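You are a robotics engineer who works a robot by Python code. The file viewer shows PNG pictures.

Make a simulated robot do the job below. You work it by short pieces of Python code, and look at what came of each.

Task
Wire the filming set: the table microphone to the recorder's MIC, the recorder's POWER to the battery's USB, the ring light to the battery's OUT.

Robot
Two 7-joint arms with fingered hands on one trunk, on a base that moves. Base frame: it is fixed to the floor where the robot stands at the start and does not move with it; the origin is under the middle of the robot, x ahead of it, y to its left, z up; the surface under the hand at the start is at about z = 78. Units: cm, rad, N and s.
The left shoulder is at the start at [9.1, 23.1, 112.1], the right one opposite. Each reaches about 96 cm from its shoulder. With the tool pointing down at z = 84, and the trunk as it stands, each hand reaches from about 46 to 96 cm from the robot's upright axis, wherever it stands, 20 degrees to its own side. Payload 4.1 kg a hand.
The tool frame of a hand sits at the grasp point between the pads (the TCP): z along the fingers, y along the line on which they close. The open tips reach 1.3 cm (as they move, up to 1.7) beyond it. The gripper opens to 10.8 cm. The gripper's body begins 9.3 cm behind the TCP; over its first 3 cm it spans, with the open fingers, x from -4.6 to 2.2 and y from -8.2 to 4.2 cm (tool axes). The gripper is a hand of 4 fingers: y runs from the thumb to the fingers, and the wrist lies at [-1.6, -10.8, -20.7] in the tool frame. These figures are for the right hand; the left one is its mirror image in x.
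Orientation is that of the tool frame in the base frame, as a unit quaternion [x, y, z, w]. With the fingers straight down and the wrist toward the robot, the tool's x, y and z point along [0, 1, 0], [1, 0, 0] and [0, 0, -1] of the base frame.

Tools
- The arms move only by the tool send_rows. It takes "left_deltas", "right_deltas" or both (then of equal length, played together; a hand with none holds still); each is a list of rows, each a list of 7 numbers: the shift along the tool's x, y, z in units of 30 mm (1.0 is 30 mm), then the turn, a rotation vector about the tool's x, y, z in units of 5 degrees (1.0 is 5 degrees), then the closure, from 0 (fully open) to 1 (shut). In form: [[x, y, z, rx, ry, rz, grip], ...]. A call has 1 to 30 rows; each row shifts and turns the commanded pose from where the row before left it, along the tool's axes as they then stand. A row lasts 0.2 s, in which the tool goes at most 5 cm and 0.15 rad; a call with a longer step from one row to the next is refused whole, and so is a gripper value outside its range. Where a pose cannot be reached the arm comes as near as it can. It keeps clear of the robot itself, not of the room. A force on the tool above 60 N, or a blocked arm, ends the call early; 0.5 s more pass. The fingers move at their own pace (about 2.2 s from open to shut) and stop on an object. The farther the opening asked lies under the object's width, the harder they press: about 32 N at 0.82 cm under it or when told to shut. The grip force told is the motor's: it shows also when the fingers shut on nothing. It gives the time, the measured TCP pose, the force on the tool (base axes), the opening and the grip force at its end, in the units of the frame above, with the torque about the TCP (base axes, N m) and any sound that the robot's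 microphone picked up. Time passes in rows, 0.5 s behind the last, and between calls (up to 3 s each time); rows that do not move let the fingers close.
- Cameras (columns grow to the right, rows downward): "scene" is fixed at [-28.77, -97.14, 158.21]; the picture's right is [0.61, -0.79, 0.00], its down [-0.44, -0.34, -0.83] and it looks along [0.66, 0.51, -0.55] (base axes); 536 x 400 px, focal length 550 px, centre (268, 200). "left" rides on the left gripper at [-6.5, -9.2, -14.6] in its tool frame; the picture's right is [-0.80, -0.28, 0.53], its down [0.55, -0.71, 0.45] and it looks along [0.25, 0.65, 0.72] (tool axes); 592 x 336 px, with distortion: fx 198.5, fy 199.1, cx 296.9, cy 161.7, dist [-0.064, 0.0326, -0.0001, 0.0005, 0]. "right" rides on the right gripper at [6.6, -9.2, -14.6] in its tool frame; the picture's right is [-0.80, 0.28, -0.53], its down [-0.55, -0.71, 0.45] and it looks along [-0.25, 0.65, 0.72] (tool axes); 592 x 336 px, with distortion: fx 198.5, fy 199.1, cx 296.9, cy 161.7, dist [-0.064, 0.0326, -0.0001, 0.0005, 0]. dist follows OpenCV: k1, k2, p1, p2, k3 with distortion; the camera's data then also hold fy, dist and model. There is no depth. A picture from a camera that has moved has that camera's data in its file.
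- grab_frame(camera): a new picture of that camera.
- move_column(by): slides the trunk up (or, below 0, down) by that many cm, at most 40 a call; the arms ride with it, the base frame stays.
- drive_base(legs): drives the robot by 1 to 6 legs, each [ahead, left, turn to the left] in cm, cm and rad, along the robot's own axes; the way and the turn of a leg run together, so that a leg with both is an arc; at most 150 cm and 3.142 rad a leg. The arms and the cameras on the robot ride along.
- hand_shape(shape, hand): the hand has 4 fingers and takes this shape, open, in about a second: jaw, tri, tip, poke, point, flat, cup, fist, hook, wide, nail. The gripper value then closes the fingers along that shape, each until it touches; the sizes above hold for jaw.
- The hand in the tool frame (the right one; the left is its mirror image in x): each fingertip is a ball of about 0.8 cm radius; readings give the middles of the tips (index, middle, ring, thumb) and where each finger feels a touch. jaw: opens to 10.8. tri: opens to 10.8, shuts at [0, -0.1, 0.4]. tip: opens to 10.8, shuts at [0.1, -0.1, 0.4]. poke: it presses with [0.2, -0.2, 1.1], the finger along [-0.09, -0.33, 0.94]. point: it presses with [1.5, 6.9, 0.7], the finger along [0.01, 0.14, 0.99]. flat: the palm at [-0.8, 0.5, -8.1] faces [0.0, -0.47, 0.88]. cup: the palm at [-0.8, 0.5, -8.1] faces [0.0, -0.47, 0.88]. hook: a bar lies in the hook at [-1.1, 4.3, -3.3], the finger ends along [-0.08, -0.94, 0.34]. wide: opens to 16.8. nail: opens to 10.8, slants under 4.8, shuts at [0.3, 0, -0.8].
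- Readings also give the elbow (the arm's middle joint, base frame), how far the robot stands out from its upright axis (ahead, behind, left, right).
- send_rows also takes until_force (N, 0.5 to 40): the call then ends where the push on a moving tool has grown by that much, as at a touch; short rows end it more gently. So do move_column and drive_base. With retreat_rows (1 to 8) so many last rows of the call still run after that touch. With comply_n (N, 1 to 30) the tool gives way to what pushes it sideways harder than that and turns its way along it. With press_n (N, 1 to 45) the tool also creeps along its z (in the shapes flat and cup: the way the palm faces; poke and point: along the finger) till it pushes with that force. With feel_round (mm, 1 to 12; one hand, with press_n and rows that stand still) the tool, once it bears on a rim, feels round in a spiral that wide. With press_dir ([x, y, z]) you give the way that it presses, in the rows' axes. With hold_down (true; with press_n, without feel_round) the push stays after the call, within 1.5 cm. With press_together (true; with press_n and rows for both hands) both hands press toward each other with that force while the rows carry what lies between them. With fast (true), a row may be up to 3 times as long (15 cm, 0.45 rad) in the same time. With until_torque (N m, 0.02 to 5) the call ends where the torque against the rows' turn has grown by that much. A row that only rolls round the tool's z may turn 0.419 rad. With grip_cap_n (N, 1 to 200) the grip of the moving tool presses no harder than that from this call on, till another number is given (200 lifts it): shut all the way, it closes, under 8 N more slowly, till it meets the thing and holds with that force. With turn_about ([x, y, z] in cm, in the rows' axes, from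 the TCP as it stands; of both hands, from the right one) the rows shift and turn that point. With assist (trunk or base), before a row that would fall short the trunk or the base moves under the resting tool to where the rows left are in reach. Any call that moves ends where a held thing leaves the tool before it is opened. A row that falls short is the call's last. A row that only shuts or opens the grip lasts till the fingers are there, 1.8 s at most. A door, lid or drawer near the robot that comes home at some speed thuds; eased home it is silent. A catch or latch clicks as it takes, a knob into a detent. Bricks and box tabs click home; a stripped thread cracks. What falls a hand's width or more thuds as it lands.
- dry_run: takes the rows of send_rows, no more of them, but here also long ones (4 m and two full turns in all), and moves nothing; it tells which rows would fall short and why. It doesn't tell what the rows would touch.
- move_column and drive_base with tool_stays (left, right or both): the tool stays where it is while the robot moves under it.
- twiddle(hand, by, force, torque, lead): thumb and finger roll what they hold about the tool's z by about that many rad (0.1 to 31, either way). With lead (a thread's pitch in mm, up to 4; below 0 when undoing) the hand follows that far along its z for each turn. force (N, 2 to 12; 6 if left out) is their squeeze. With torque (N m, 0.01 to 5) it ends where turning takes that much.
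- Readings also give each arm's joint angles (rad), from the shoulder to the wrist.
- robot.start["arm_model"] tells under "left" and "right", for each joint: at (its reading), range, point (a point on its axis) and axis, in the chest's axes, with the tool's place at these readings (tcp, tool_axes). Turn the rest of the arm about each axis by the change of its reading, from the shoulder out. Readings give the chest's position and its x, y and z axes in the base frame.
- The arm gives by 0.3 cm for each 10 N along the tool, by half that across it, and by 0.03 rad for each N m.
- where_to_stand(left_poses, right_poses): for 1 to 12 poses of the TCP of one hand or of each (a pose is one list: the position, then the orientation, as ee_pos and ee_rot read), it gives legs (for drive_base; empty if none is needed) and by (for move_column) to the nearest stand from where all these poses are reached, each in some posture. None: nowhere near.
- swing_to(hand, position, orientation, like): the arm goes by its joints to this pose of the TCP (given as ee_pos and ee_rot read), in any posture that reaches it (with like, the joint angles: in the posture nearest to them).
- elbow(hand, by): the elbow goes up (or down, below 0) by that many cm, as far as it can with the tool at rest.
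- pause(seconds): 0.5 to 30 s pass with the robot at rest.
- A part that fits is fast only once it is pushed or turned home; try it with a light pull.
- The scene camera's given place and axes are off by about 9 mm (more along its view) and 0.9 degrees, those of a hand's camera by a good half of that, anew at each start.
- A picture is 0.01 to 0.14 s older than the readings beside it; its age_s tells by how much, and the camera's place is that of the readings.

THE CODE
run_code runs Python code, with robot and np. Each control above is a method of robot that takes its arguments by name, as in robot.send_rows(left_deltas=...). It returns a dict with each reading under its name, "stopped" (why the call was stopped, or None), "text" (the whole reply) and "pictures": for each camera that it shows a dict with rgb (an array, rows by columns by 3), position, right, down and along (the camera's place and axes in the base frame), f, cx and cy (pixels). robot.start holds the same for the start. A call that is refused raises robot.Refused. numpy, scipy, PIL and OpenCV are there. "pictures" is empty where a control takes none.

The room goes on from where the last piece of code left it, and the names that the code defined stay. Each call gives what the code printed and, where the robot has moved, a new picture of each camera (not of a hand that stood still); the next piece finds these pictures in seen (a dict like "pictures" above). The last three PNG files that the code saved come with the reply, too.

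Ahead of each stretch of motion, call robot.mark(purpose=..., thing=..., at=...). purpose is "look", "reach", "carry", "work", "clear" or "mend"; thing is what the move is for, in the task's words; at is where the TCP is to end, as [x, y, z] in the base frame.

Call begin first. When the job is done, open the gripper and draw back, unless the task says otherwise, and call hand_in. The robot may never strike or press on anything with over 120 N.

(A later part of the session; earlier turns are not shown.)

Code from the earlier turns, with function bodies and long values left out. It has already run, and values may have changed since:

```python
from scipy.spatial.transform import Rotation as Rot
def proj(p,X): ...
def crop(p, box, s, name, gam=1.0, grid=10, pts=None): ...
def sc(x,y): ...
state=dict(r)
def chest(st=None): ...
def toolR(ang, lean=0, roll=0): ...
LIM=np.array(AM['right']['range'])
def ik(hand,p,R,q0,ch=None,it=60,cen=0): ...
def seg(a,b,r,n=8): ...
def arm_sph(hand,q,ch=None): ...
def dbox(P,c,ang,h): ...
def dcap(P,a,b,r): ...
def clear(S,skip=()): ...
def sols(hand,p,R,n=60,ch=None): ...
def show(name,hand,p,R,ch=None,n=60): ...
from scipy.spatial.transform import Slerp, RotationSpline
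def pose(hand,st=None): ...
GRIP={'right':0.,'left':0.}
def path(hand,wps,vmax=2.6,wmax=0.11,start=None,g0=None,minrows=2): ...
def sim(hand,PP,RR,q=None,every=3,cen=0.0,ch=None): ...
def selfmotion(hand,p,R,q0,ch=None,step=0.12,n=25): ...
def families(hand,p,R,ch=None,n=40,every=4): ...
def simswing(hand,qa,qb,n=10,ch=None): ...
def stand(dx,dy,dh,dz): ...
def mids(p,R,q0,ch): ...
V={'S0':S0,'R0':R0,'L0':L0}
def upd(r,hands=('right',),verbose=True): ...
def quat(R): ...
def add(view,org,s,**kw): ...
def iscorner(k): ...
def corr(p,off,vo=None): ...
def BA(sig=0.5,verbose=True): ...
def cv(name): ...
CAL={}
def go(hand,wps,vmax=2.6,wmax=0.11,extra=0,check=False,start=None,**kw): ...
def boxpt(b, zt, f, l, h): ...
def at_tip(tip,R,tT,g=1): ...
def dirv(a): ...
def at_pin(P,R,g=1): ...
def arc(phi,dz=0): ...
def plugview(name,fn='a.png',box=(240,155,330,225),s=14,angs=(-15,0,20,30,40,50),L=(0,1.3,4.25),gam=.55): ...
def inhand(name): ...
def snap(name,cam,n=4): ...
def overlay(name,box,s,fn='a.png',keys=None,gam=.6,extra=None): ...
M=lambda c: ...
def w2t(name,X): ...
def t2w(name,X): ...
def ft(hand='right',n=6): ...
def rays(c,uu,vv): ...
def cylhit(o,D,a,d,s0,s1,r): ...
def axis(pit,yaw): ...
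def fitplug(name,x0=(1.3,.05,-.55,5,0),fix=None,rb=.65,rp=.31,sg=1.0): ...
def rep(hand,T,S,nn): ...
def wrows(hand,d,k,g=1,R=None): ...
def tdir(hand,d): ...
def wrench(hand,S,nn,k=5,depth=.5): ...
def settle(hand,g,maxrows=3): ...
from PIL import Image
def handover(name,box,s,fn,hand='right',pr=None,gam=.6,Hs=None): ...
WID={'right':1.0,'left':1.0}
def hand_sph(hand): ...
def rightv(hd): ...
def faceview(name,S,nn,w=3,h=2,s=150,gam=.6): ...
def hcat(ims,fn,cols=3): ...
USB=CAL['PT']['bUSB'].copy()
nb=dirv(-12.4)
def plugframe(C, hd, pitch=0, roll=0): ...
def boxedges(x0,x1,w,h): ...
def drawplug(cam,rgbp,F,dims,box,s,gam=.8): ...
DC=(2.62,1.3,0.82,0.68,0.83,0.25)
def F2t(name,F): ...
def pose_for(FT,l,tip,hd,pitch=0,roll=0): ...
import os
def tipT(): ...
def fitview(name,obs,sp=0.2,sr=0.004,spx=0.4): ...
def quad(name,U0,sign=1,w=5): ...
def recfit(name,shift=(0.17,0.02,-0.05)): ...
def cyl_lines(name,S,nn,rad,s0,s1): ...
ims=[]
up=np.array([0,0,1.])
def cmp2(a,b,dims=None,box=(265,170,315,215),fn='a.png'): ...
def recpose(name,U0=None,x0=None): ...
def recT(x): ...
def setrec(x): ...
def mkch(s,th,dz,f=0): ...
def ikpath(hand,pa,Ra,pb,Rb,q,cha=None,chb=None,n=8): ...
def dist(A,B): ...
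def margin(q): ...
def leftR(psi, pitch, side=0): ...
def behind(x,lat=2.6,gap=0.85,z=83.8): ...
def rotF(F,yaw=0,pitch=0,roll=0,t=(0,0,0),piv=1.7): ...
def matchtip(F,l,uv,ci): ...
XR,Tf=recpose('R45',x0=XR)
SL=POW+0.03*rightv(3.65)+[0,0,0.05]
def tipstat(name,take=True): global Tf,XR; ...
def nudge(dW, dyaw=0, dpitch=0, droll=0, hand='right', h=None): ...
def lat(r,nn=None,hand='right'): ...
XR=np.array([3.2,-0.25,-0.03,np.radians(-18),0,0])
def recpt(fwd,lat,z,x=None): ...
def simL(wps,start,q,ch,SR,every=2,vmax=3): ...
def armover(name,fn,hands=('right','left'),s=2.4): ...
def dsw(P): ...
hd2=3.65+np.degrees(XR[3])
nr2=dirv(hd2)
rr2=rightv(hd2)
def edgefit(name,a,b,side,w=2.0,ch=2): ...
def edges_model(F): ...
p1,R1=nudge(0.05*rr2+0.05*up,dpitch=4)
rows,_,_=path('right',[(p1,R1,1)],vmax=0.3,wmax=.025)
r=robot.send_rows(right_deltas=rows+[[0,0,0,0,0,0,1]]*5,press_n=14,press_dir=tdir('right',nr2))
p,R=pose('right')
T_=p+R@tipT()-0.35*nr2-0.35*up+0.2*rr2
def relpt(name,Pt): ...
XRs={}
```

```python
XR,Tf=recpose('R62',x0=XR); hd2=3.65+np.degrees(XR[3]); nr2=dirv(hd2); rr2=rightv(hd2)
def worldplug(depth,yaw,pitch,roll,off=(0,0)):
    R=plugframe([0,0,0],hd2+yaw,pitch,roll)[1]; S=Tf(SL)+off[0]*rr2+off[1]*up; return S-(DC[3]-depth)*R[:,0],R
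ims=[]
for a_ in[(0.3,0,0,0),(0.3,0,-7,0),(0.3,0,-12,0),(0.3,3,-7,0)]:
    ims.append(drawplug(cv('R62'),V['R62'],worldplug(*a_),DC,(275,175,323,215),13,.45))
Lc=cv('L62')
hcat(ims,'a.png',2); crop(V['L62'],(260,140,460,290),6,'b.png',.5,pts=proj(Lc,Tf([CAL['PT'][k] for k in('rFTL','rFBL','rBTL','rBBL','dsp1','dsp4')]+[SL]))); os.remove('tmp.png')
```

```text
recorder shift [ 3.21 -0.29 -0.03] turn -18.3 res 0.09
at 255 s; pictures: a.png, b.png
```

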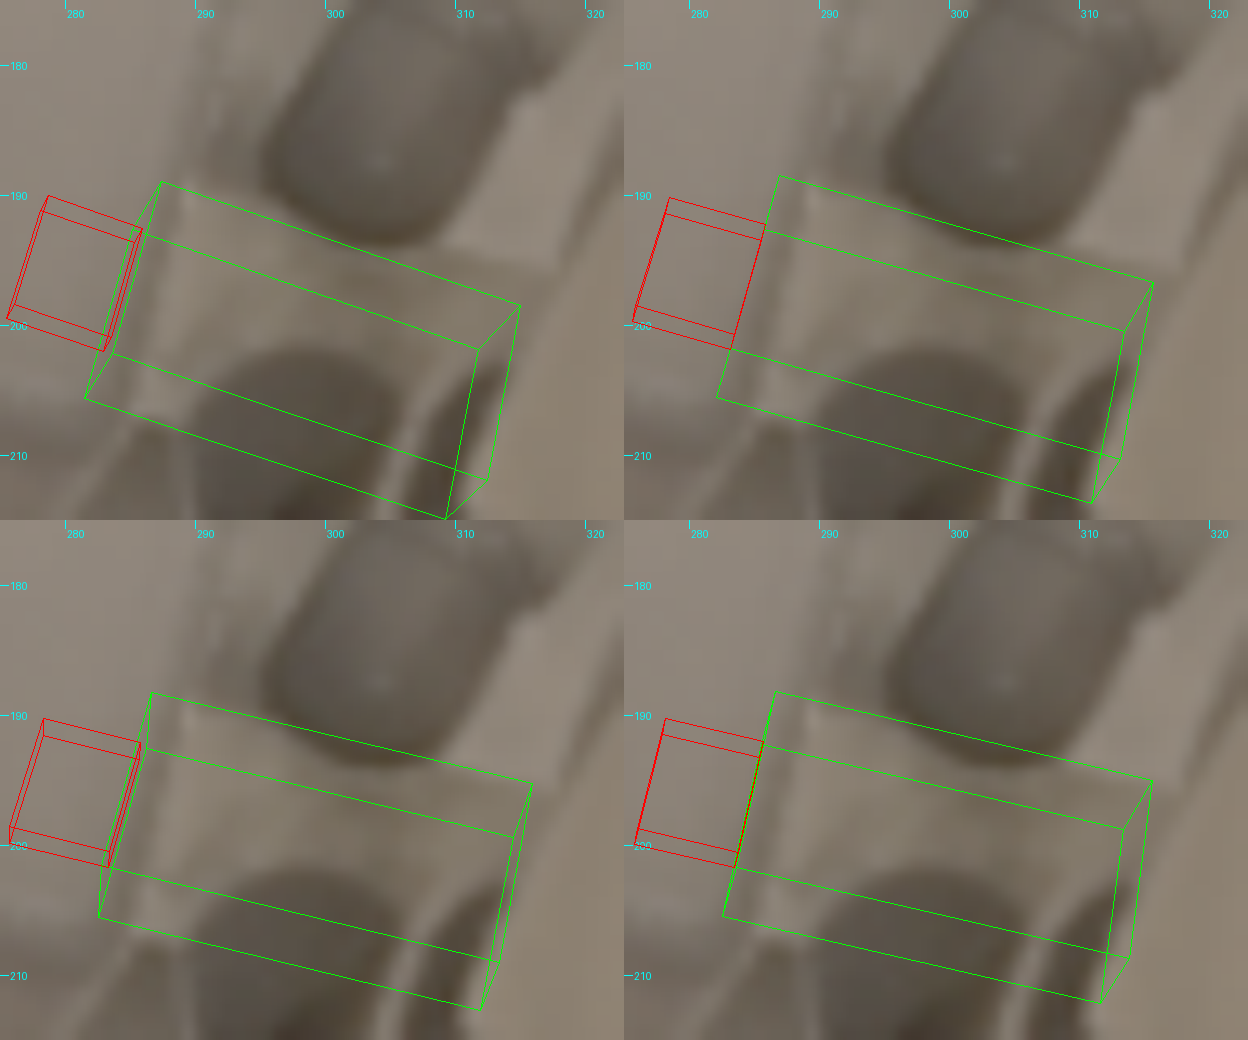

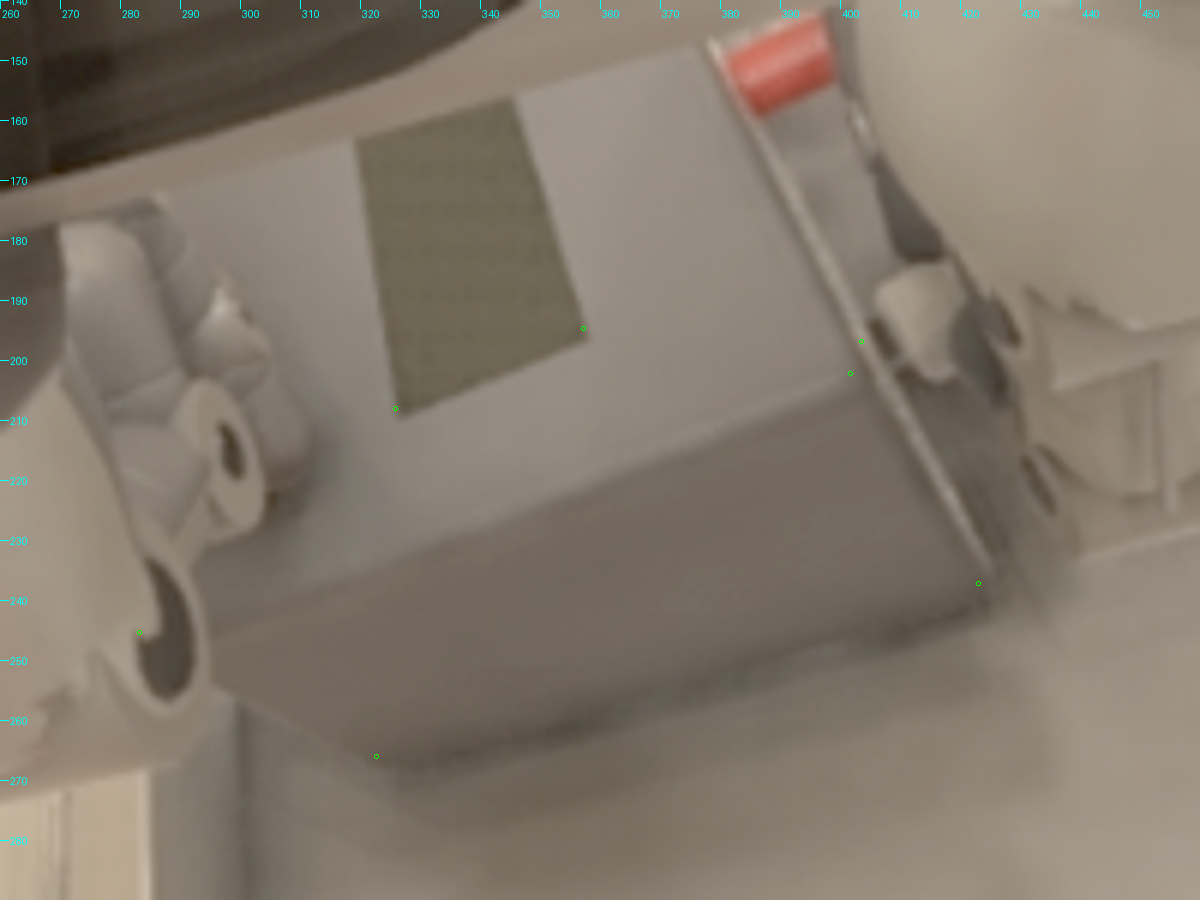

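```python
Mt=w2t('R62',Tf(SL)-0.05*up+0.1*nr2); print(Mt)
def about(Pt,dW=(0,0,0),dyaw=0,dpitch=0,droll=0,hand='right',h=None):
    p,R=pose(hand); T=p+R@Pt; h=hd2 if h is None else h
    Q=Rot.from_rotvec(np.radians(dyaw)*up+np.radians(dpitch)*rightv(h)+np.radians(droll)*dirv(h)).as_matrix(); R2=Q@R
    return T+np.array(dW)-R2@Pt,R2
p1,R1=about(Mt,dpitch=11,droll=-2)
go('right',[(p1,R1,1)],check=True,vmax=.3,wmax=.04)
rows,_,_=path('right',[(p1,R1,1)],vmax=0.3,wmax=.035); print(len(rows),p1-pose('right')[0])
Rm=toolR(0)  # unused
pd=list(map(float,(pose('right')[1].T@nr2+R1.T@nr2)/2))
r=robot.send_rows(right_deltas=[[0,0,0,0,0,0,1]]*3+rows+[[0,0,0,0,0,0,1]]*3,press_n=3.5,press_dir=pd); upd(r); lat(r)
snap('R63','right',8); snap('L63','left',8); print('pinch',relpt('R63',[0.16,-0.10,-0.74]))
XR,Tf=recpose('R63',x0=XR)
hcat([drawplug(cv('R63'),V['R63'],worldplug(0.3,0,0,0,(0,-.05)),DC,(270,175,323,220),12,.45),crop(V['L63'],(385,170,438,215),12,'b.png',.5)],'a.png',2); os.remove('tmp.png'); os.remove('b.png')
```

```text
[ 1.9  -0.16  0.3 ]
3 [ 61.3 -50.2  80.8] [ 1.06 -0.07 -1.31  0.84  0.45 -1.56  2.58] 0.0 ('mic', 7.9) ('rec', 0.6) [ 25. -45. 108.]
6 [ 61.4 -50.2  80.6] [ 1.02 -0.03 -1.34  0.92  0.35 -1.55  2.68] 0.0 ('mic', 7.9) ('rec', 0.8) [ 23. -46. 106.]
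8 [ 61.4 -50.2  80.6] [ 1.01 -0.03 -1.35  0.94  0.33 -1.54  2.7 ] 0.0 ('mic', 8.0) ('rec', 0.8) [ 23. -46. 106.]
8 [ 0.07 -0.03 -0.36]
t 257.9 stopped: None
right pos [ 61.29 -50.16  80.35] head -20.8 x [ 0.84 -0.32  0.44] z [ 0.43 -0.1  -0.9 ] F [-4.5, 0.5, 1.0] T [-0.01, -0.02, 0.01] w 0.93 ff 23.5
   q [ 0.99 -0.02 -1.34  0.96  0.3  -1.55  2.71] ('mic', 8.2) ('rec', 1.0) elbow [22.53, -46.78, 105.56] tips [0.35, 1.03, -0.7] [0.12, -1.28, -0.96]
   | left_mean force: [-3.95, 1.06, 14.57]
   | left_still pressing with: 14
   | left_touch: [[-0.74, -0.92, 0.74], -, -, -]
   | right_mean force: [-3.86, 0.6, 0.52]
   | right_touch: [[0.24, 0.68, -0.73], -, -, [0.05, -0.68, -0.71]]
   | right joints allow a turn about the tool's z of: [0.698, -2.094]
   mean F fwd -3.9 right 0.4 up 0.5
recorder shift [ 3.22 -0.23 -0.04] turn -18.6 res 0.16
pinch [-1.96 -0.11  0.07]
recorder shift [ 3.22 -0.23 -0.04] turn -18.6 res 0.16
at 258 s; pictures: scene, right, a.png
```

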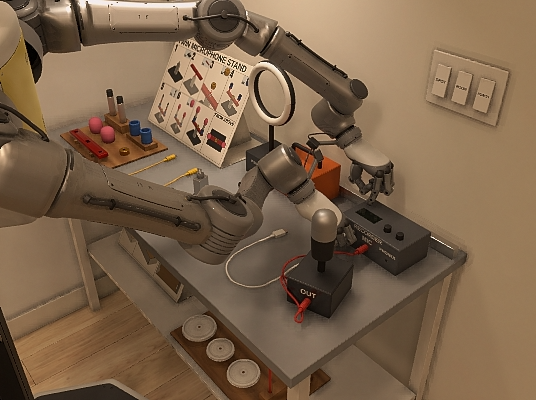

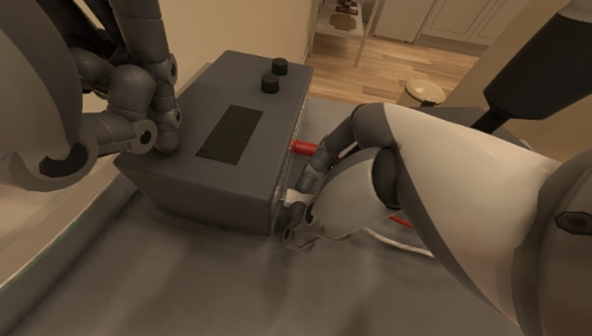

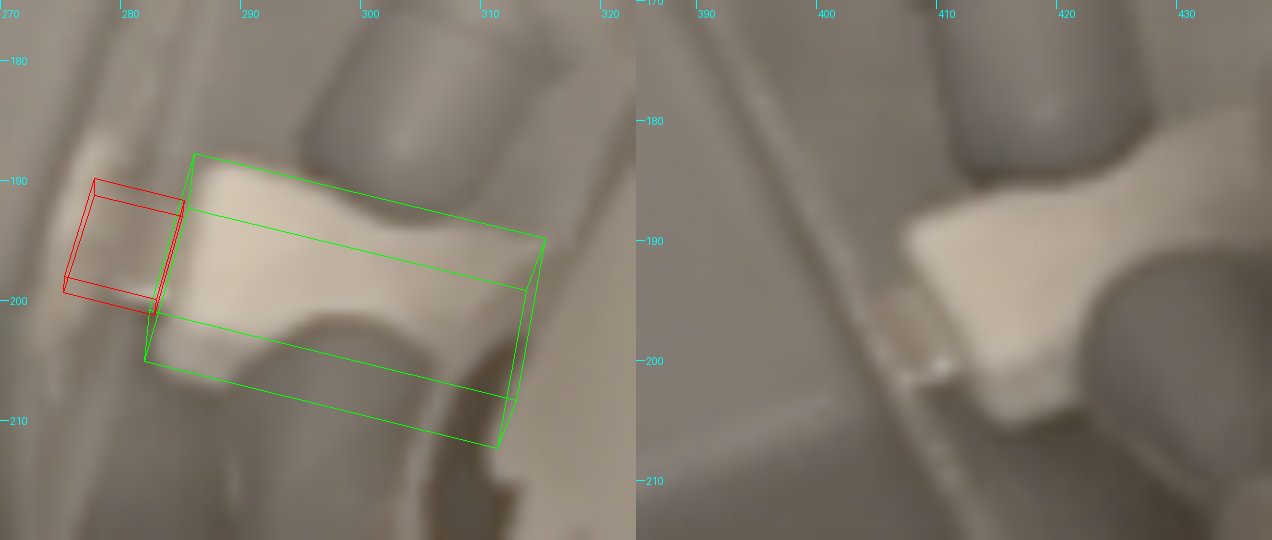

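```python
hd2=3.65+np.degrees(XR[3]); nr2=dirv(hd2); rr2=rightv(hd2)
r=robot.send_rows(right_deltas=[[0,0,0,0,0,0,1]]*9,press_n=13,press_dir=tdir('right',nr2)); upd(r); lat(r)
def both(n,depth=0.3):
    global XR,Tf
    snap('R%d'%n,'right',6); snap('L%d'%n,'left',6); print('pinch',relpt('R%d'%n,[0.16,-0.10,-0.74])); XR,Tf=recpose('R%d'%n,x0=XR)
    hcat([drawplug(cv('R%d'%n),V['R%d'%n],worldplug(depth,0,0,0,(0,-.05)),DC,(270,175,323,220),12,.45),crop(V['L%d'%n],(385,170,438,215),12,'b.png',.5)],'a.png',2); os.remove('tmp.png'); os.remove('b.png')
both(64)
```

```text
t 260.2 stopped: None
right pos [ 61.72 -50.28  80.26] head -20.9 x [ 0.84 -0.32  0.44] z [ 0.43 -0.1  -0.9 ] F [-8.0, 3.0, 0.4] T [0.01, -0.06, -0.01] w 0.94 ff 24.4
   q [ 1.   -0.03 -1.34  0.94  0.31 -1.54  2.7 ] ('mic', 8.2) ('rec', 0.8) elbow [22.9, -46.22, 105.84] tips [0.35, 1.03, -0.7] [0.12, -1.28, -0.96]
   | left_mean force: [-2.97, 1.15, 14.21]
   | left_still pressing with: 14
   | left_touch: [[-0.69, -0.75, 0.83], -, -, -]
   | right_mean force: [-8.87, 2.26, 0.81]
   | right_touch: [[0.32, 0.68, -0.63], -, -, [0.08, -0.63, -0.78]]
   | right joints allow a turn about the tool's z of: [0.524, -2.094]
   | heard: snap
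   mean F fwd -9.2 right 0.1 up 0.8
recorder shift [ 3.32 -0.2  -0.01] turn -18.4 res 0.15
pinch [-1.59 -0.08  0.09]
recorder shift [ 3.32 -0.2  -0.01] turn -18.4 res 0.15
at 260 s; pictures: scene, right, a.png
```

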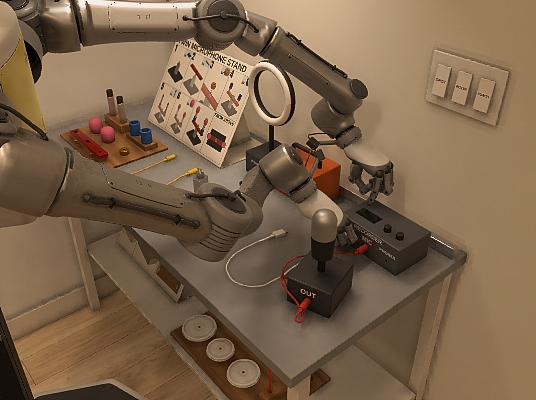

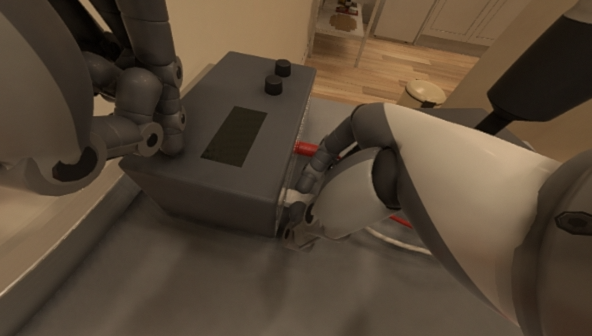

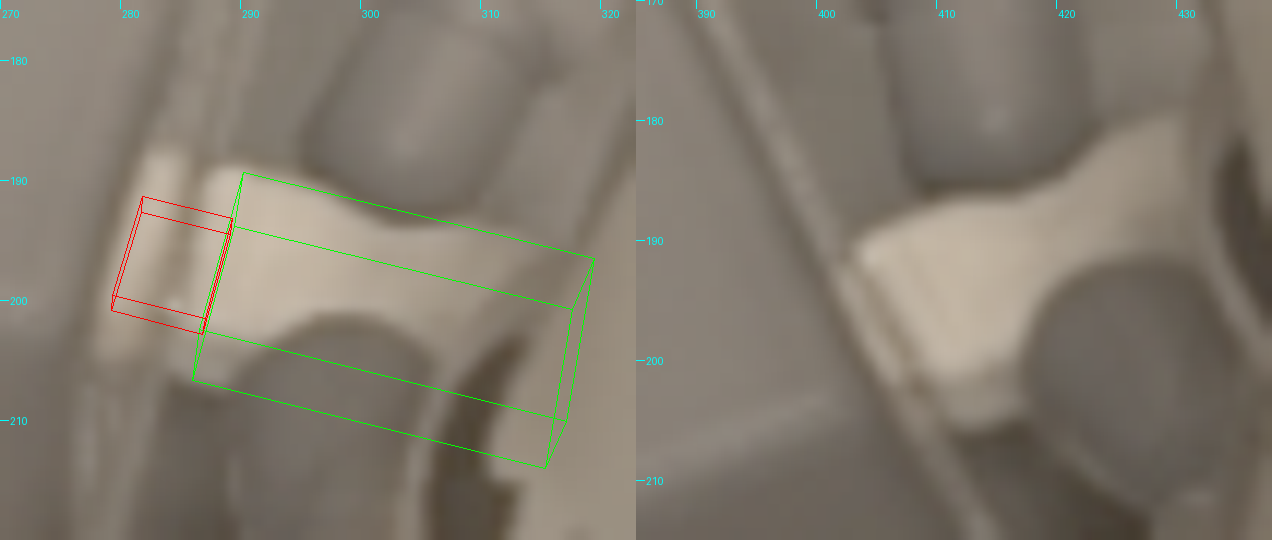

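```python
r=robot.send_rows(right_deltas=[[0,0,0,0,0,0,1]]*6,press_n=14,press_dir=tdir('right',nr2)); upd(r); lat(r)
snap('L65','left',6); a_=crop(V['L65'],(385,170,438,215),12,'b.png',.5); snap('R65','right',4); print('pinch',relpt('R65',[0.16,-0.10,-0.74]))
robot.mark(purpose='work',thing="light pull on the USB-C plug in POWER",at=list(map(float,pose('right')[0])))
r=robot.send_rows(right_deltas=[[0,0,0,0,0,0,1]]*8,press_n=2.5,press_dir=tdir('right',-nr2)); upd(r); lat(r)
both(66,0.68); hcat([a_,Image.open('a.png')],'a.png',1)
```

```text
t 261.9 stopped: None
right pos [ 61.82 -50.26  80.41] head -21.0 x [ 0.84 -0.32  0.44] z [ 0.43 -0.1  -0.9 ] F [-13.0, 4.6, 1.1] T [-0.01, -0.06, -0.02] w 0.96 ff 24.0
   q [ 1.   -0.04 -1.34  0.93  0.31 -1.54  2.7 ] ('mic', 8.3) ('rec', 0.8) elbow [23.18, -46.4, 105.95] tips [0.35, 1.03, -0.7] [0.12, -1.28, -0.96]
   | left_mean force: [-2.47, 1.18, 13.74]
   | left_still pressing with: 14
   | left_touch: [[-0.73, -0.77, 0.77], -, -, -]
   | right_mean force: [-12.01, 3.83, 1.55]
   | right_touch: [[0.21, 0.61, -0.68], -, -, [-0.02, -0.75, -0.7]]
   | right joints allow a turn about the tool's z of: [0.524, -2.094]
   mean F fwd -12.6 right -0.6 up 1.6
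recorder shift [ 3.2  -0.21 -0.04] turn -18.4 res 0.16
pinch [-1.52 -0.11  0.14]
t 264.1 stopped: None
right pos [ 61.59 -50.17  80.33] head -21.0 x [ 0.84 -0.32  0.44] z [ 0.43 -0.1  -0.9 ] F [0.5, 0.4, 1.7] T [-0.01, 0.0, -0.03] w 0.86 ff 10.8
   q [ 1.   -0.03 -1.33  0.95  0.3  -1.55  2.7 ] ('mic', 8.1) ('rec', 0.7) elbow [22.78, -46.48, 105.9] tips [0.35, 1.03, -0.7] [0.12, -1.28, -0.96]
   | left_mean force: [-4.64, 2.3, 14.33]
   | left_still pressing with: 14
   | left_touch: [[-0.7, -0.78, 0.79], -, -, -]
   | right_mean force: [1.18, -0.62, 0.98]
   | right_touch: [[0.36, 0.67, -0.8], -, -, [0.1, -0.74, -0.89]]
   | right joints allow a turn about the tool's z of: [0.698, -2.094]
   mean F fwd 1.3 right 0.3 up 1.0
recorder shift [ 3.23 -0.36 -0.04] turn -18.4 res 0.19
pinch [-1.68 -0.1   0.1 ]
recorder shift [ 3.23 -0.36 -0.04] turn -18.4 res 0.19
at 264 s; pictures: scene, a.png
```

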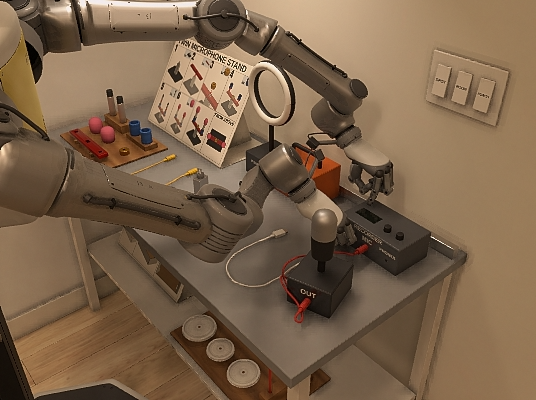

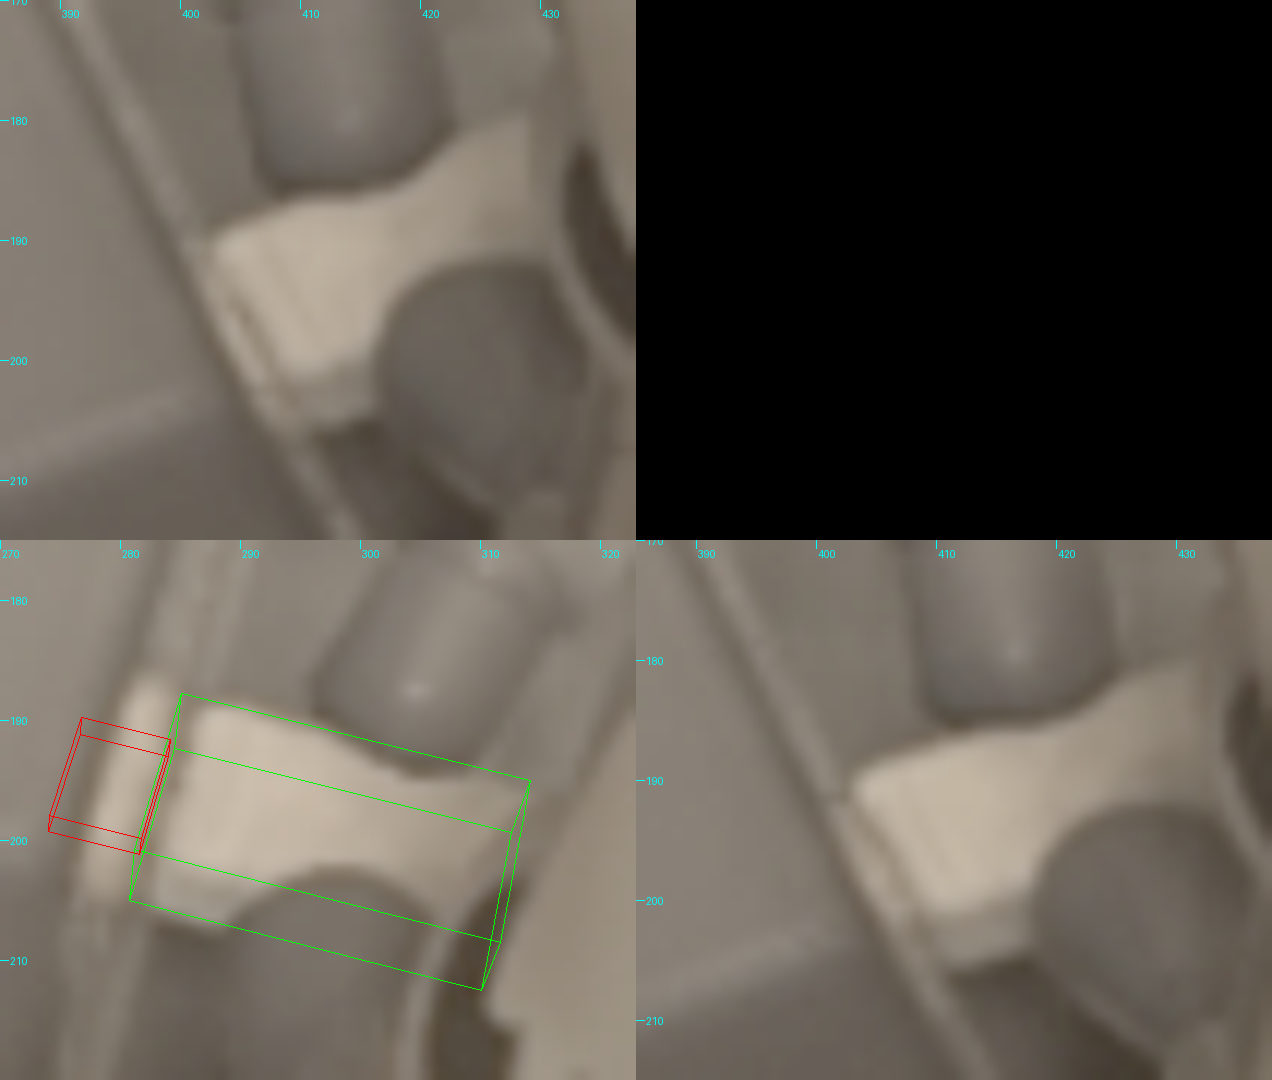

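```python
r=robot.send_rows(right_deltas=[[0,0,0,0,0,0,1]]*5,press_n=3,press_dir=tdir('right',-nr2)); upd(r); lat(r)
both(67,0.68); setrec(XR)
p0,R0=pose('right'); WID['right']=2.6
PA=np.array([56.05,-35.85,78.5]); RA=toolR(-25.4,14,2)
wr=[(p0+[-1.3,0.6,2.8],R0,0.76),(np.array([57.2,-43.5,85.0]),toolR(-23,20,2),0.73),at_pin(PA+[0,0,5],RA,0.72)]
GRIP['right']=0.77; qq=go('right',wr,check=True); GRIP['right']=1
AR,HR=arm_sph('right',qq); SR=np.vstack([AR,HR[:-2]])
tipL=np.array([-0.25,0.05,0.33])
for sd in (1,8,14):
    Rk=leftR(-95,12,sd); Pk=behind(XR,2.9,1.1,84.2)-Rk@tipL; q_,e=ik('left',Pk,Rk,state['left_joint angles']); A,H=arm_sph('left',q_)
    print(sd,Rk[:,2],Pk,q_,round(e,2),clear(A),clear(H[:-2],('rec',)),round(dist(np.vstack([A,H[:-2]]),SR),1))
```

```text
t 265.8 stopped: None
right pos [ 61.57 -50.16  80.31] head -21.0 x [ 0.84 -0.32  0.44] z [ 0.43 -0.1  -0.9 ] F [3.2, -1.3, 0.7] T [0.0, 0.03, -0.01] w 0.9 ff 24.2
   q [ 0.99 -0.03 -1.33  0.95  0.3  -1.55  2.7 ] ('mic', 8.1) ('rec', 0.8) elbow [22.78, -46.48, 105.9] tips [0.29, 1.12, -0.81] [0.12, -1.28, -0.96]
   | left_mean force: [-5.02, 1.74, 14.55]
   | left_still pressing with: 14
   | left_touch: [[-0.73, -0.75, 0.79], -, -, -]
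   | right_mean force: [2.91, -0.69, 0.54]
   | right_touch: [[0.23, 0.65, -0.57], -, -, [-0.05, -0.71, -0.67]]
   | right joints allow a turn about the tool's z of: [0.698, -2.094]
   mean F fwd 3.0 right -0.1 up 0.5
recorder shift [ 3.23 -0.37 -0.04] turn -18.4 res 0.21
pinch [-1.72 -0.13  0.07]
recorder shift [ 3.23 -0.37 -0.04] turn -18.4 res 0.21
3 [ 59.7 -49.   83.6] [ 0.99  0.03 -1.29  1.13  0.3  -1.7   2.69] 0.0 ('mic', 8.5) ('rec', 2.8) [ 22. -48. 106.]
6 [ 56.9 -42.3  84.9] [ 0.97 -0.06 -1.26  1.2   0.35 -1.92  2.72] 0.0 ('post', 10.8) ('micbase', 5.9) [ 23. -45. 105.]
9 [ 56.1 -36.2  83.2] [ 0.97 -0.2  -1.26  1.08  0.4  -1.96  2.75] 0.0 ('post', 6.6) ('micbase', 9.3) [ 24. -40. 105.]
10 [ 56.1 -35.8  82.9] [ 0.97 -0.21 -1.27  1.06  0.4  -1.96  2.76] 0.01 ('post', 6.3) ('micbase', 9.7) [ 24. -39. 105.]
1 [-0.   -0.21 -0.98] [ 74.72 -53.5   84.52] [ 1.35  0.24 -2.32  0.17 -2.76 -0.79 -1.44] 0.35 ('wall', 2.3) ('wall', 1.4) -0.4
8 [ 0.12 -0.22 -0.97] [ 74.67 -53.49  84.54] [ 1.45  0.34 -2.32  0.5  -2.67 -0.53 -1.62] 0.0 ('wall', 3.9) ('wall', 2.3) 4.6
14 [ 0.22 -0.22 -0.95] [ 74.64 -53.48  84.56] [ 1.48  0.39 -2.28  0.67 -2.62 -0.35 -1.79] 0.0 ('wall', 5.5) ('wall', 3.1) 6.7
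at 266 s; pictures: scene, a.png
```

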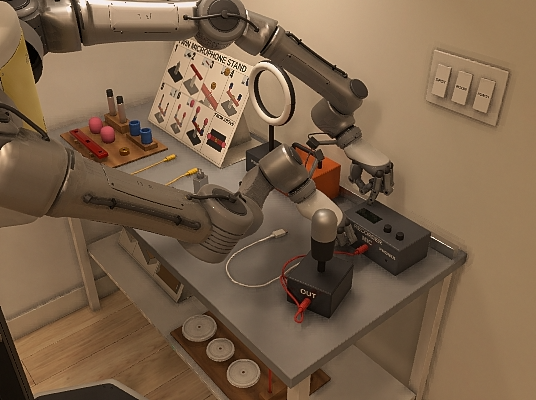

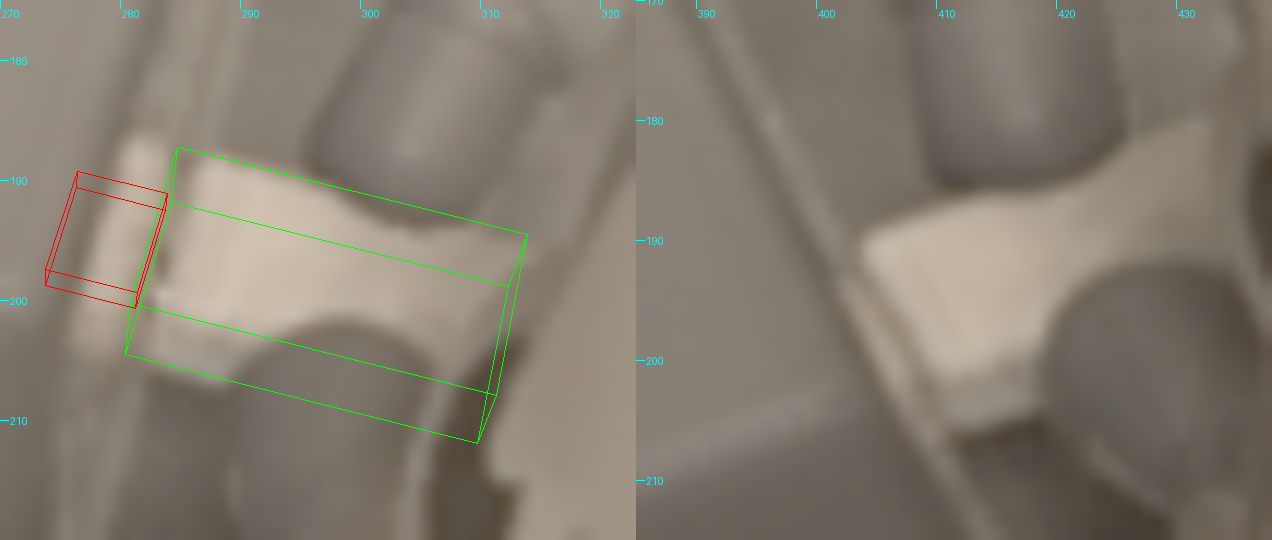

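```python
robot.mark(purpose='work',thing="USB-C plug home in POWER",at=list(map(float,pose('right')[0])))
r=robot.send_rows(right_deltas=[[0,0,0,0,0,0,1]]*7,press_n=10,press_dir=tdir('right',nr2)); upd(r); lat(r)
snap('L68','left',6); a_=crop(V['L68'],(385,170,438,215),12,'b.png',.5)
robot.mark(purpose='clear',thing="USB-C plug in POWER",at=list(map(float,wr[0][0])))
r=robot.send_rows(right_deltas=wrows('right',-0.15*nr2,1)+[[0,0,0,0,0,0,0.77]]); upd(r); GRIP['right']=0.77
snap('L69','left',6); snap('R69','right',4); b_=crop(V['L69'],(385,170,438,215),12,'b.png',.5); hcat([a_,b_],'a.png',2); os.remove('b.png')
```

```text
t 267.6 stopped: None
right pos [ 61.79 -50.04  80.48] head -21.0 x [ 0.84 -0.32  0.44] z [ 0.43 -0.1  -0.9 ] F [-8.4, 2.9, 1.4] T [0.01, -0.07, -0.01] w 0.97 ff 23.5
   q [ 1.   -0.04 -1.33  0.93  0.31 -1.54  2.69] ('mic', 8.2) ('rec', 0.7) elbow [23.24, -45.87, 106.06] tips [0.29, 1.12, -0.81] [0.12, -1.28, -0.96]
   | left_mean force: [-3.22, 1.02, 13.18]
   | left_still pressing with: 14
   | left_touch: [[-0.69, -0.84, 0.83], -, -, -]
   | right_mean force: [-7.47, 2.54, 0.98]
   | right_touch: [[0.15, 0.57, -0.63], -, -, [0.0, -0.71, -0.55]]
   | right joints allow a turn about the tool's z of: [0.524, -2.094]
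   mean F fwd -7.9 right -0.5 up 1.0
t 269.4 stopped: None
right pos [ 62.03 -50.3   80.31] head -20.8 x [ 0.84 -0.32  0.44] z [ 0.43 -0.1  -0.9 ] F [-0.6, 0.1, 0.1] T [0.02, -0.01, -0.01] w 2.49 ff 0.1
   q [ 1.01 -0.03 -1.36  0.93  0.34 -1.53  2.71] ('mic', 7.9) ('rec', 0.6) elbow [23.1, -46.45, 106.27] tips [0.21, 2.03, -0.8] [-0.03, -2.13, -0.85]
   | left_still pressing with: 14
   | left_touch: [[-0.69, -0.79, 0.65], -, -, -]
   | right joints allow a turn about the tool's z of: [0.524, -2.094]
at 269 s; pictures: scene, right, a.png
```

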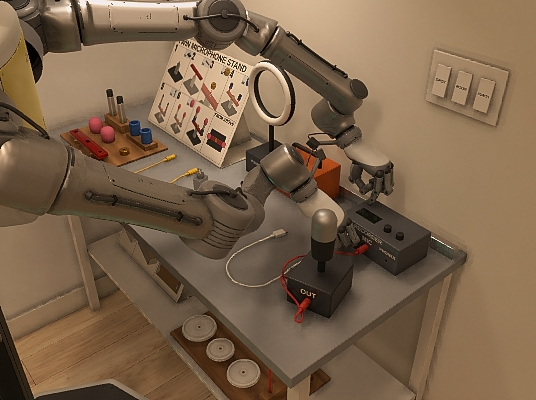

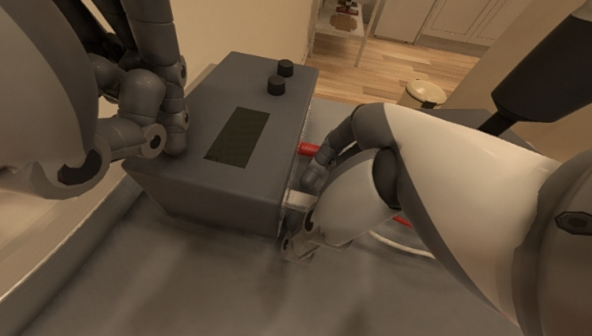

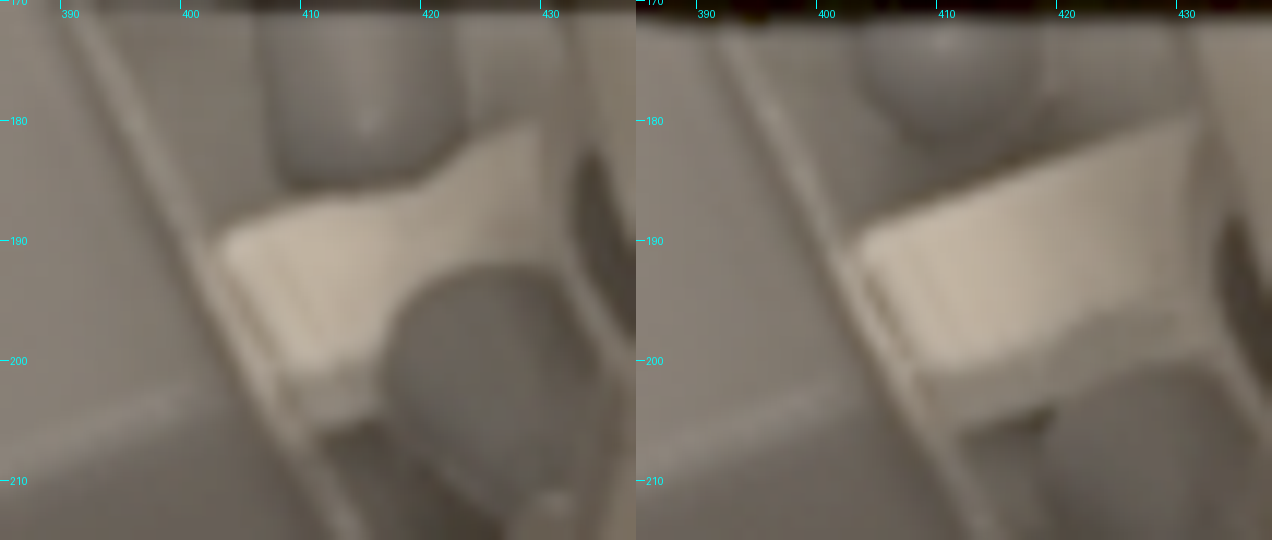

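```python
def toolL(ang,lean=0,roll=0):
    # mirror of toolR: tool -x at heading ang, wrist on the right
    Mx=np.diag([1,-1,1.]); return Mx@toolR(-ang,lean,roll)@np.diag([-1,1,1.])
pinR=np.array([0.17,-0.1,-0.42]); pinL=pinR*[-1,1,1]
print(toolL(0,20,3),np.linalg.det(toolL(0,20,3)))
bOUT=CAL['PT']['bOUT']; lPOW=CAL['PT']['lPOW']
TG={'Apick':(PA,-25.4),'Ains':(USB-1.4*nb,-12.4),'Y1':(np.array([64.4,0.8,78.6]),-8),'Y2':(np.array([66,11,78.6]),-10),'lPOW':(lPOW-1.4*nb,-12.4),'bOUT':(bOUT-1.4*nb,-12.4)}
c1,Rc1=chest(); b1=np.array([1.56,-10.82,0])
def mkch2(dth,dx=0,dy=0,dz=0):
    Rz=Rot.from_euler('Z',dth).as_matrix(); return b1+[dx,dy,dz]+Rz@(c1-b1),Rz@Rc1
rng=np.random.default_rng(0)
def families(hand,p,R,ch,n=14):
    out=[]
    for i in range(n):
        q0=LIM[:,0]+rng.random(7)*(LIM[:,1]-LIM[:,0]); q,e=ik(hand,p,R,q0,ch,it=50,cen=0.3)
        if e<.1:
            A,H=arm_sph(hand,q,ch); out.append((round(min(margin(q),.3)*10+min(clear(A)[1],6),1),q.round(2).tolist(),clear(A)))
    return sorted(out)[::-1]
WID['left']=1.3;WID['right']=1.6
for dth in(0,0.3):
    ch=mkch2(dth); print('turn',dth)
    for k,(P,h) in TG.items():
        R=toolL(h,21,2); o=families('left',P-R@pinL,R,ch)
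        print('  L',k,[x for x in o if x[1][5]>0][:1],[x for x in o if x[1][5]<0][:1])
for dth in(0.3,0.45,0.68):
    ch=mkch2(dth); q=np.array(state['right_joint angles'])
    for k in('Apick','Ains'):
        P,h=TG[k]; R=toolR(h,21,2); q,e=ikpath('right',*pose('right'),P-R@pinR,R,np.array(state['right_joint angles']),lambda t:mkch2(dth*t)); print(dth,'R',k,q,round(e,1),clear(arm_sph('right',q,ch)[0]))
```

```text
[[-0.94  0.    0.34]
 [-0.02  1.   -0.05]
 [-0.34 -0.05 -0.94]] 0.9999999999999996
turn 0
  L Apick [(7.3, [0.28, -0.27, -0.08, 1.65, 2.18, 1.8, -1.28], ('mic', 6.2))] [(7.8, [1.08, 0.47, -1.69, 1.67, 0.91, -1.82, -2.76], ('mic', 6.2))]
  L Ains [(8.0, [1.04, 0.52, -1.23, 1.11, -2.4, 1.81, -0.19], ('bat', 8.6))] [(6.5, [1.02, 0.55, -1.46, 1.43, 0.9, -1.84, -2.95], ('bat', 8.6))]
  L Y1 [(6.3, [1.32, 1.06, -2.27, 1.81, -2.13, 1.21, 0.44], ('post', 3.3))] [(1.8, [0.0, 0.86, -0.63, 2.02, 0.18, -1.96, 2.92], ('post', 1.4))]
  L Y2 [(8.3, [0.0, 1.29, -0.55, 1.9, -2.63, 1.59, -0.31], ('card', 8.3))] [(7.6, [-0.23, 1.01, -0.47, 2.03, 0.18, -1.72, 2.84], ('post', 9.5))]
  L lPOW [(6.9, [1.16, 0.96, -1.71, 1.48, -2.12, 1.49, -0.01], ('ring', 3.9))] [(6.3, [1.5, -0.37, 2.49, 1.49, -2.32, -0.4, 1.97], ('bat', 7.6))]
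  L bOUT [(9.0, [1.37, 0.7, -2.0, 1.3, -1.86, 1.38, 0.06], ('ring', 6.4))] [(7.0, [0.49, -0.3, 0.37, 1.31, -1.09, -1.57, 2.01], ('bat', 7.7))]
turn 0.3
  L Apick [(8.2, [1.44, -0.01, -1.97, 0.96, -1.88, 1.44, -0.07], ('mic', 5.2))] [(7.5, [1.35, 0.06, -1.96, 1.38, 1.13, -1.57, -2.85], ('mic', 6.2))]
  L Ains [(9.0, [1.39, 0.02, -1.88, 0.56, -1.83, 1.46, -0.32], ('bat', 8.6))] [(7.1, [0.98, -0.0, -1.17, 0.88, 0.41, -1.82, 2.89], ('mic', 7.8))]
  L Y1 [(6.3, [1.06, 0.89, -1.61, 1.66, -2.33, 1.59, 0.0], ('post', 3.3))] [(4.0, [0.84, 0.91, -1.58, 1.94, 0.64, -1.75, -2.93], ('post', 3.3))]
  L Y2 [(9.0, [1.3, 1.0, -2.1, 1.69, -2.25, 1.23, 0.11], ('card', 7.0))] [(7.0, [0.16, -0.19, 0.35, 1.69, -0.81, -1.38, 1.58], ('post', 4.9))]
  L lPOW [(7.2, [1.3, 0.54, -1.75, 1.18, -2.1, 1.47, -0.18], ('ring', 4.2))] [(5.1, [1.22, 0.59, -1.81, 1.55, 0.96, -1.57, -2.99], ('post', 5.0))]
  L bOUT [(8.4, [1.06, 0.34, -1.17, 1.05, -2.59, 1.77, -0.4], ('bat', 7.7))] [(7.0, [0.61, -0.3, -0.06, 0.98, -0.86, -1.64, 2.22], ('bat', 7.7))]
0.3 R Apick [ 0.74  0.13 -1.21  1.35  0.25 -1.96  2.94] 1.1 ('post', 3.0)
0.3 R Ains [ 1.01 -0.02 -1.29  0.93  0.4  -1.69  2.74] 0.0 ('post', 3.1)
0.45 R Apick [ 0.61  0.29 -1.1   1.51  0.19 -1.97  2.95] 2.5 ('post', 4.0)
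0.45 R Ains [ 0.91  0.18 -1.21  1.16  0.37 -1.8   2.8 ] 0.0 ('post', 3.2)
0.68 R Apick [ 0.38  0.48 -0.9   1.73  0.1  -1.97  2.96] 3.7 ('post', 5.4)
0.68 R Ains [ 0.75  0.46 -1.09  1.44  0.37 -1.92  2.88] 0.0 ('post', 3.4)
at 269 s; pictures: none, as the robot has not moved
```

```python
def path2(wl,wr,vl=2.6,vr=2.6,wmax=.11,sl=None,sr=None):
    n=max(len(path('left',wl,vl,wmax,start=sl)[0]),len(path('right',wr,vr,wmax,start=sr)[0]))
    return path('left',wl,vl,wmax,start=sl,minrows=n),path('right',wr,vr,wmax,start=sr,minrows=n)
def sim2(L,R_,ql=None,qr=None,every=2):
    ql=np.array(state['left_joint angles']) if ql is None else ql; qr=np.array(state['right_joint angles']) if qr is None else qr
    for i in range(1,len(L[1])):
        ql,el=ik('left',L[1][i],L[2][i],ql); qr,er=ik('right',R_[1][i],R_[2][i],qr)
        if i%every==0 or i==len(L[1])-1:
            Al,Hl=arm_sph('left',ql); Ar,Hr=arm_sph('right',qr); Sl=np.vstack([Al,Hl[:-2]]); Sr=np.vstack([Ar,Hr[:-2]])
            print(i,'L',L[1][i].round(1),round(el,1),'m%.2f'%margin(ql),clear(Sl,('rec','table')),'| R',R_[1][i].round(1),qr,round(er,1),clear(Sr,('table',)),'| %.1f'%dist(Sl,Sr))
    return ql,qr
WID['right']=2.5
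pr0,Rr0=pose('right'); pl0,Rl0=pose('left')
Rk=leftR(-95,12,10)
wl1=[(pl0+[0.3,0,1.3],Rl0,0),(behind(XR,2.9,1.4,87.0)-Rk@tipL,Rk,0),(behind(XR,2.9,1.4,84.2)-Rk@tipL,Rk,0)]
wr1=[(pr0+[-1.4,0.6,3.0],Rr0,0.76),(np.array([54,-45,88.5]),toolR(-20,20,0),0.76),(np.array([40,-44.5,91.]),toolR(-22,14,-6),0.76)]
L1,R1_=path2(wl1,wr1,1.2,3.0); ql,qr=sim2(L1,R1_)
Rk2=leftR(-92,12,2)
wl2=[(behind(XR*t,2.9,0.6,84.2)-Slerp([0,1],Rot.from_matrix([Rk2,Rk]))(t).as_matrix()@tipL,Slerp([0,1],Rot.from_matrix([Rk2,Rk]))(t).as_matrix(),0) for t in(0.9,0.5,0.08)]
wr2=[(np.array([30,-54,92.]),toolR(-32,10,-8),0.76),(np.array([24,-69,92.]),toolR(-45,8,-8),0.76)]
L2,R2_=path2(wl2,wr2,0.6,3.0,sl=wl1[-1][:2],sr=wr1[-1][:2]); ql,qr=sim2(L2,R2_,ql,qr)
```

```text
2 L [ 71.2 -52.3  87.2] 0.0 m0.23 ('wall', 4.8) | R [ 61.2 -50.   82.3] [ 1.01  0.01 -1.33  1.03  0.33 -1.6   2.71] 0.0 ('rec', 1.2) | 8.1
4 L [ 71.9 -52.4  87.7] 0.0 m0.23 ('wall', 4.4) | R [ 58.4 -47.8  85.8] [ 1.    0.06 -1.29  1.25  0.33 -1.8   2.7 ] 0.0 ('micbase', 4.6) | 9.5
6 L [ 73.8 -53.1  87.6] 0.0 m0.22 ('wall', 3.0) | R [ 54.5 -45.1  88.3] [ 0.98  0.07 -1.27  1.43  0.35 -2.    2.7 ] 0.0 ('micbase', 5.6) | 8.9
8 L [ 74.9 -53.6  87.4] 0.0 m0.22 ('wall', 2.3) | R [ 50.2 -44.7  89.7] [ 1.21  0.24 -1.53  1.67  0.78 -1.96  2.99] 1.2 ('mic', 3.7) | 8.2
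10 L [ 75.  -53.6  86.3] 0.0 m0.21 ('wall', 2.3) | R [ 45.1 -44.6  90.7] [ 1.24  0.34 -1.56  1.85  0.88 -1.96  2.99] 3.6 ('mic', 1.6) | 8.2
12 L [ 75.  -53.6  84.8] 0.0 m0.20 ('wall', 2.3) | R [ 40.6 -44.5  91. ] [ 1.25  0.43 -1.58  1.99  0.94 -1.96  2.99] 5.3 ('mic', 2.0) | 8.7
13 L [ 75.  -53.6  84.5] 0.0 m0.20 ('wall', 2.3) | R [ 40.  -44.5  91. ] [ 1.24  0.44 -1.59  2.01  0.94 -1.96  2.99] 5.5 ('mic', 2.3) | 8.8
2 L [ 74.6 -53.4  84.5] 0.0 m0.21 ('wall', 2.7) | R [ 38.2 -45.7  91.2] [ 1.23  0.5  -1.58  2.06  0.95 -1.96  2.99] 5.9 ('mic', 2.9) | 10.9
4 L [ 73.6 -53.1  84.5] 0.0 m0.23 ('wall', 3.6) | R [ 34.1 -49.1  91.7] [ 1.2   0.63 -1.56  2.16  0.97 -1.96  2.99] 6.4 ('mic', 5.9) | 16.1
6 L [ 72.8 -52.6  84.5] 0.0 m0.25 ('wall', 4.3) | R [ 30.7 -52.9  92. ] [ 1.18  0.75 -1.55  2.21  1.   -1.96  2.99] 6.4 ('mic', 8.0) | 20.8
8 L [ 71.9 -52.1  84.5] 0.0 m0.27 ('wall', 5.0) | R [ 28.2 -57.1  92. ] [ 1.14  0.85 -1.53  2.23  1.   -1.96  2.99] 5.8 ('mic', 10.0) | 25.3
10 L [ 71.  -51.7  84.5] 0.0 m0.28 ('wall', 5.8) | R [ 26.  -61.7  92. ] [ 1.11  0.93 -1.51  2.21  1.   -1.96  2.99] 4.7 ('mic', 12.6) | 29.5
12 L [ 70.1 -51.3  84.5] 0.0 m0.28 ('bathandle', 6.2) | R [ 24.4 -66.8  92. ] [ 1.1   0.99 -1.49  2.14  1.01 -1.96  2.99] 3.3 ('mic', 13.6) | 33.5
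14 L [ 69.7 -51.1  84.5] 0.0 m0.28 ('bathandle', 6.2) | R [ 24. -69.  92.] [ 1.09  1.   -1.49  2.1   1.01 -1.96  2.99] 2.7 ('mic', 13.9) | 34.6
at 269 s; pictures: none, as the robot has not moved
```

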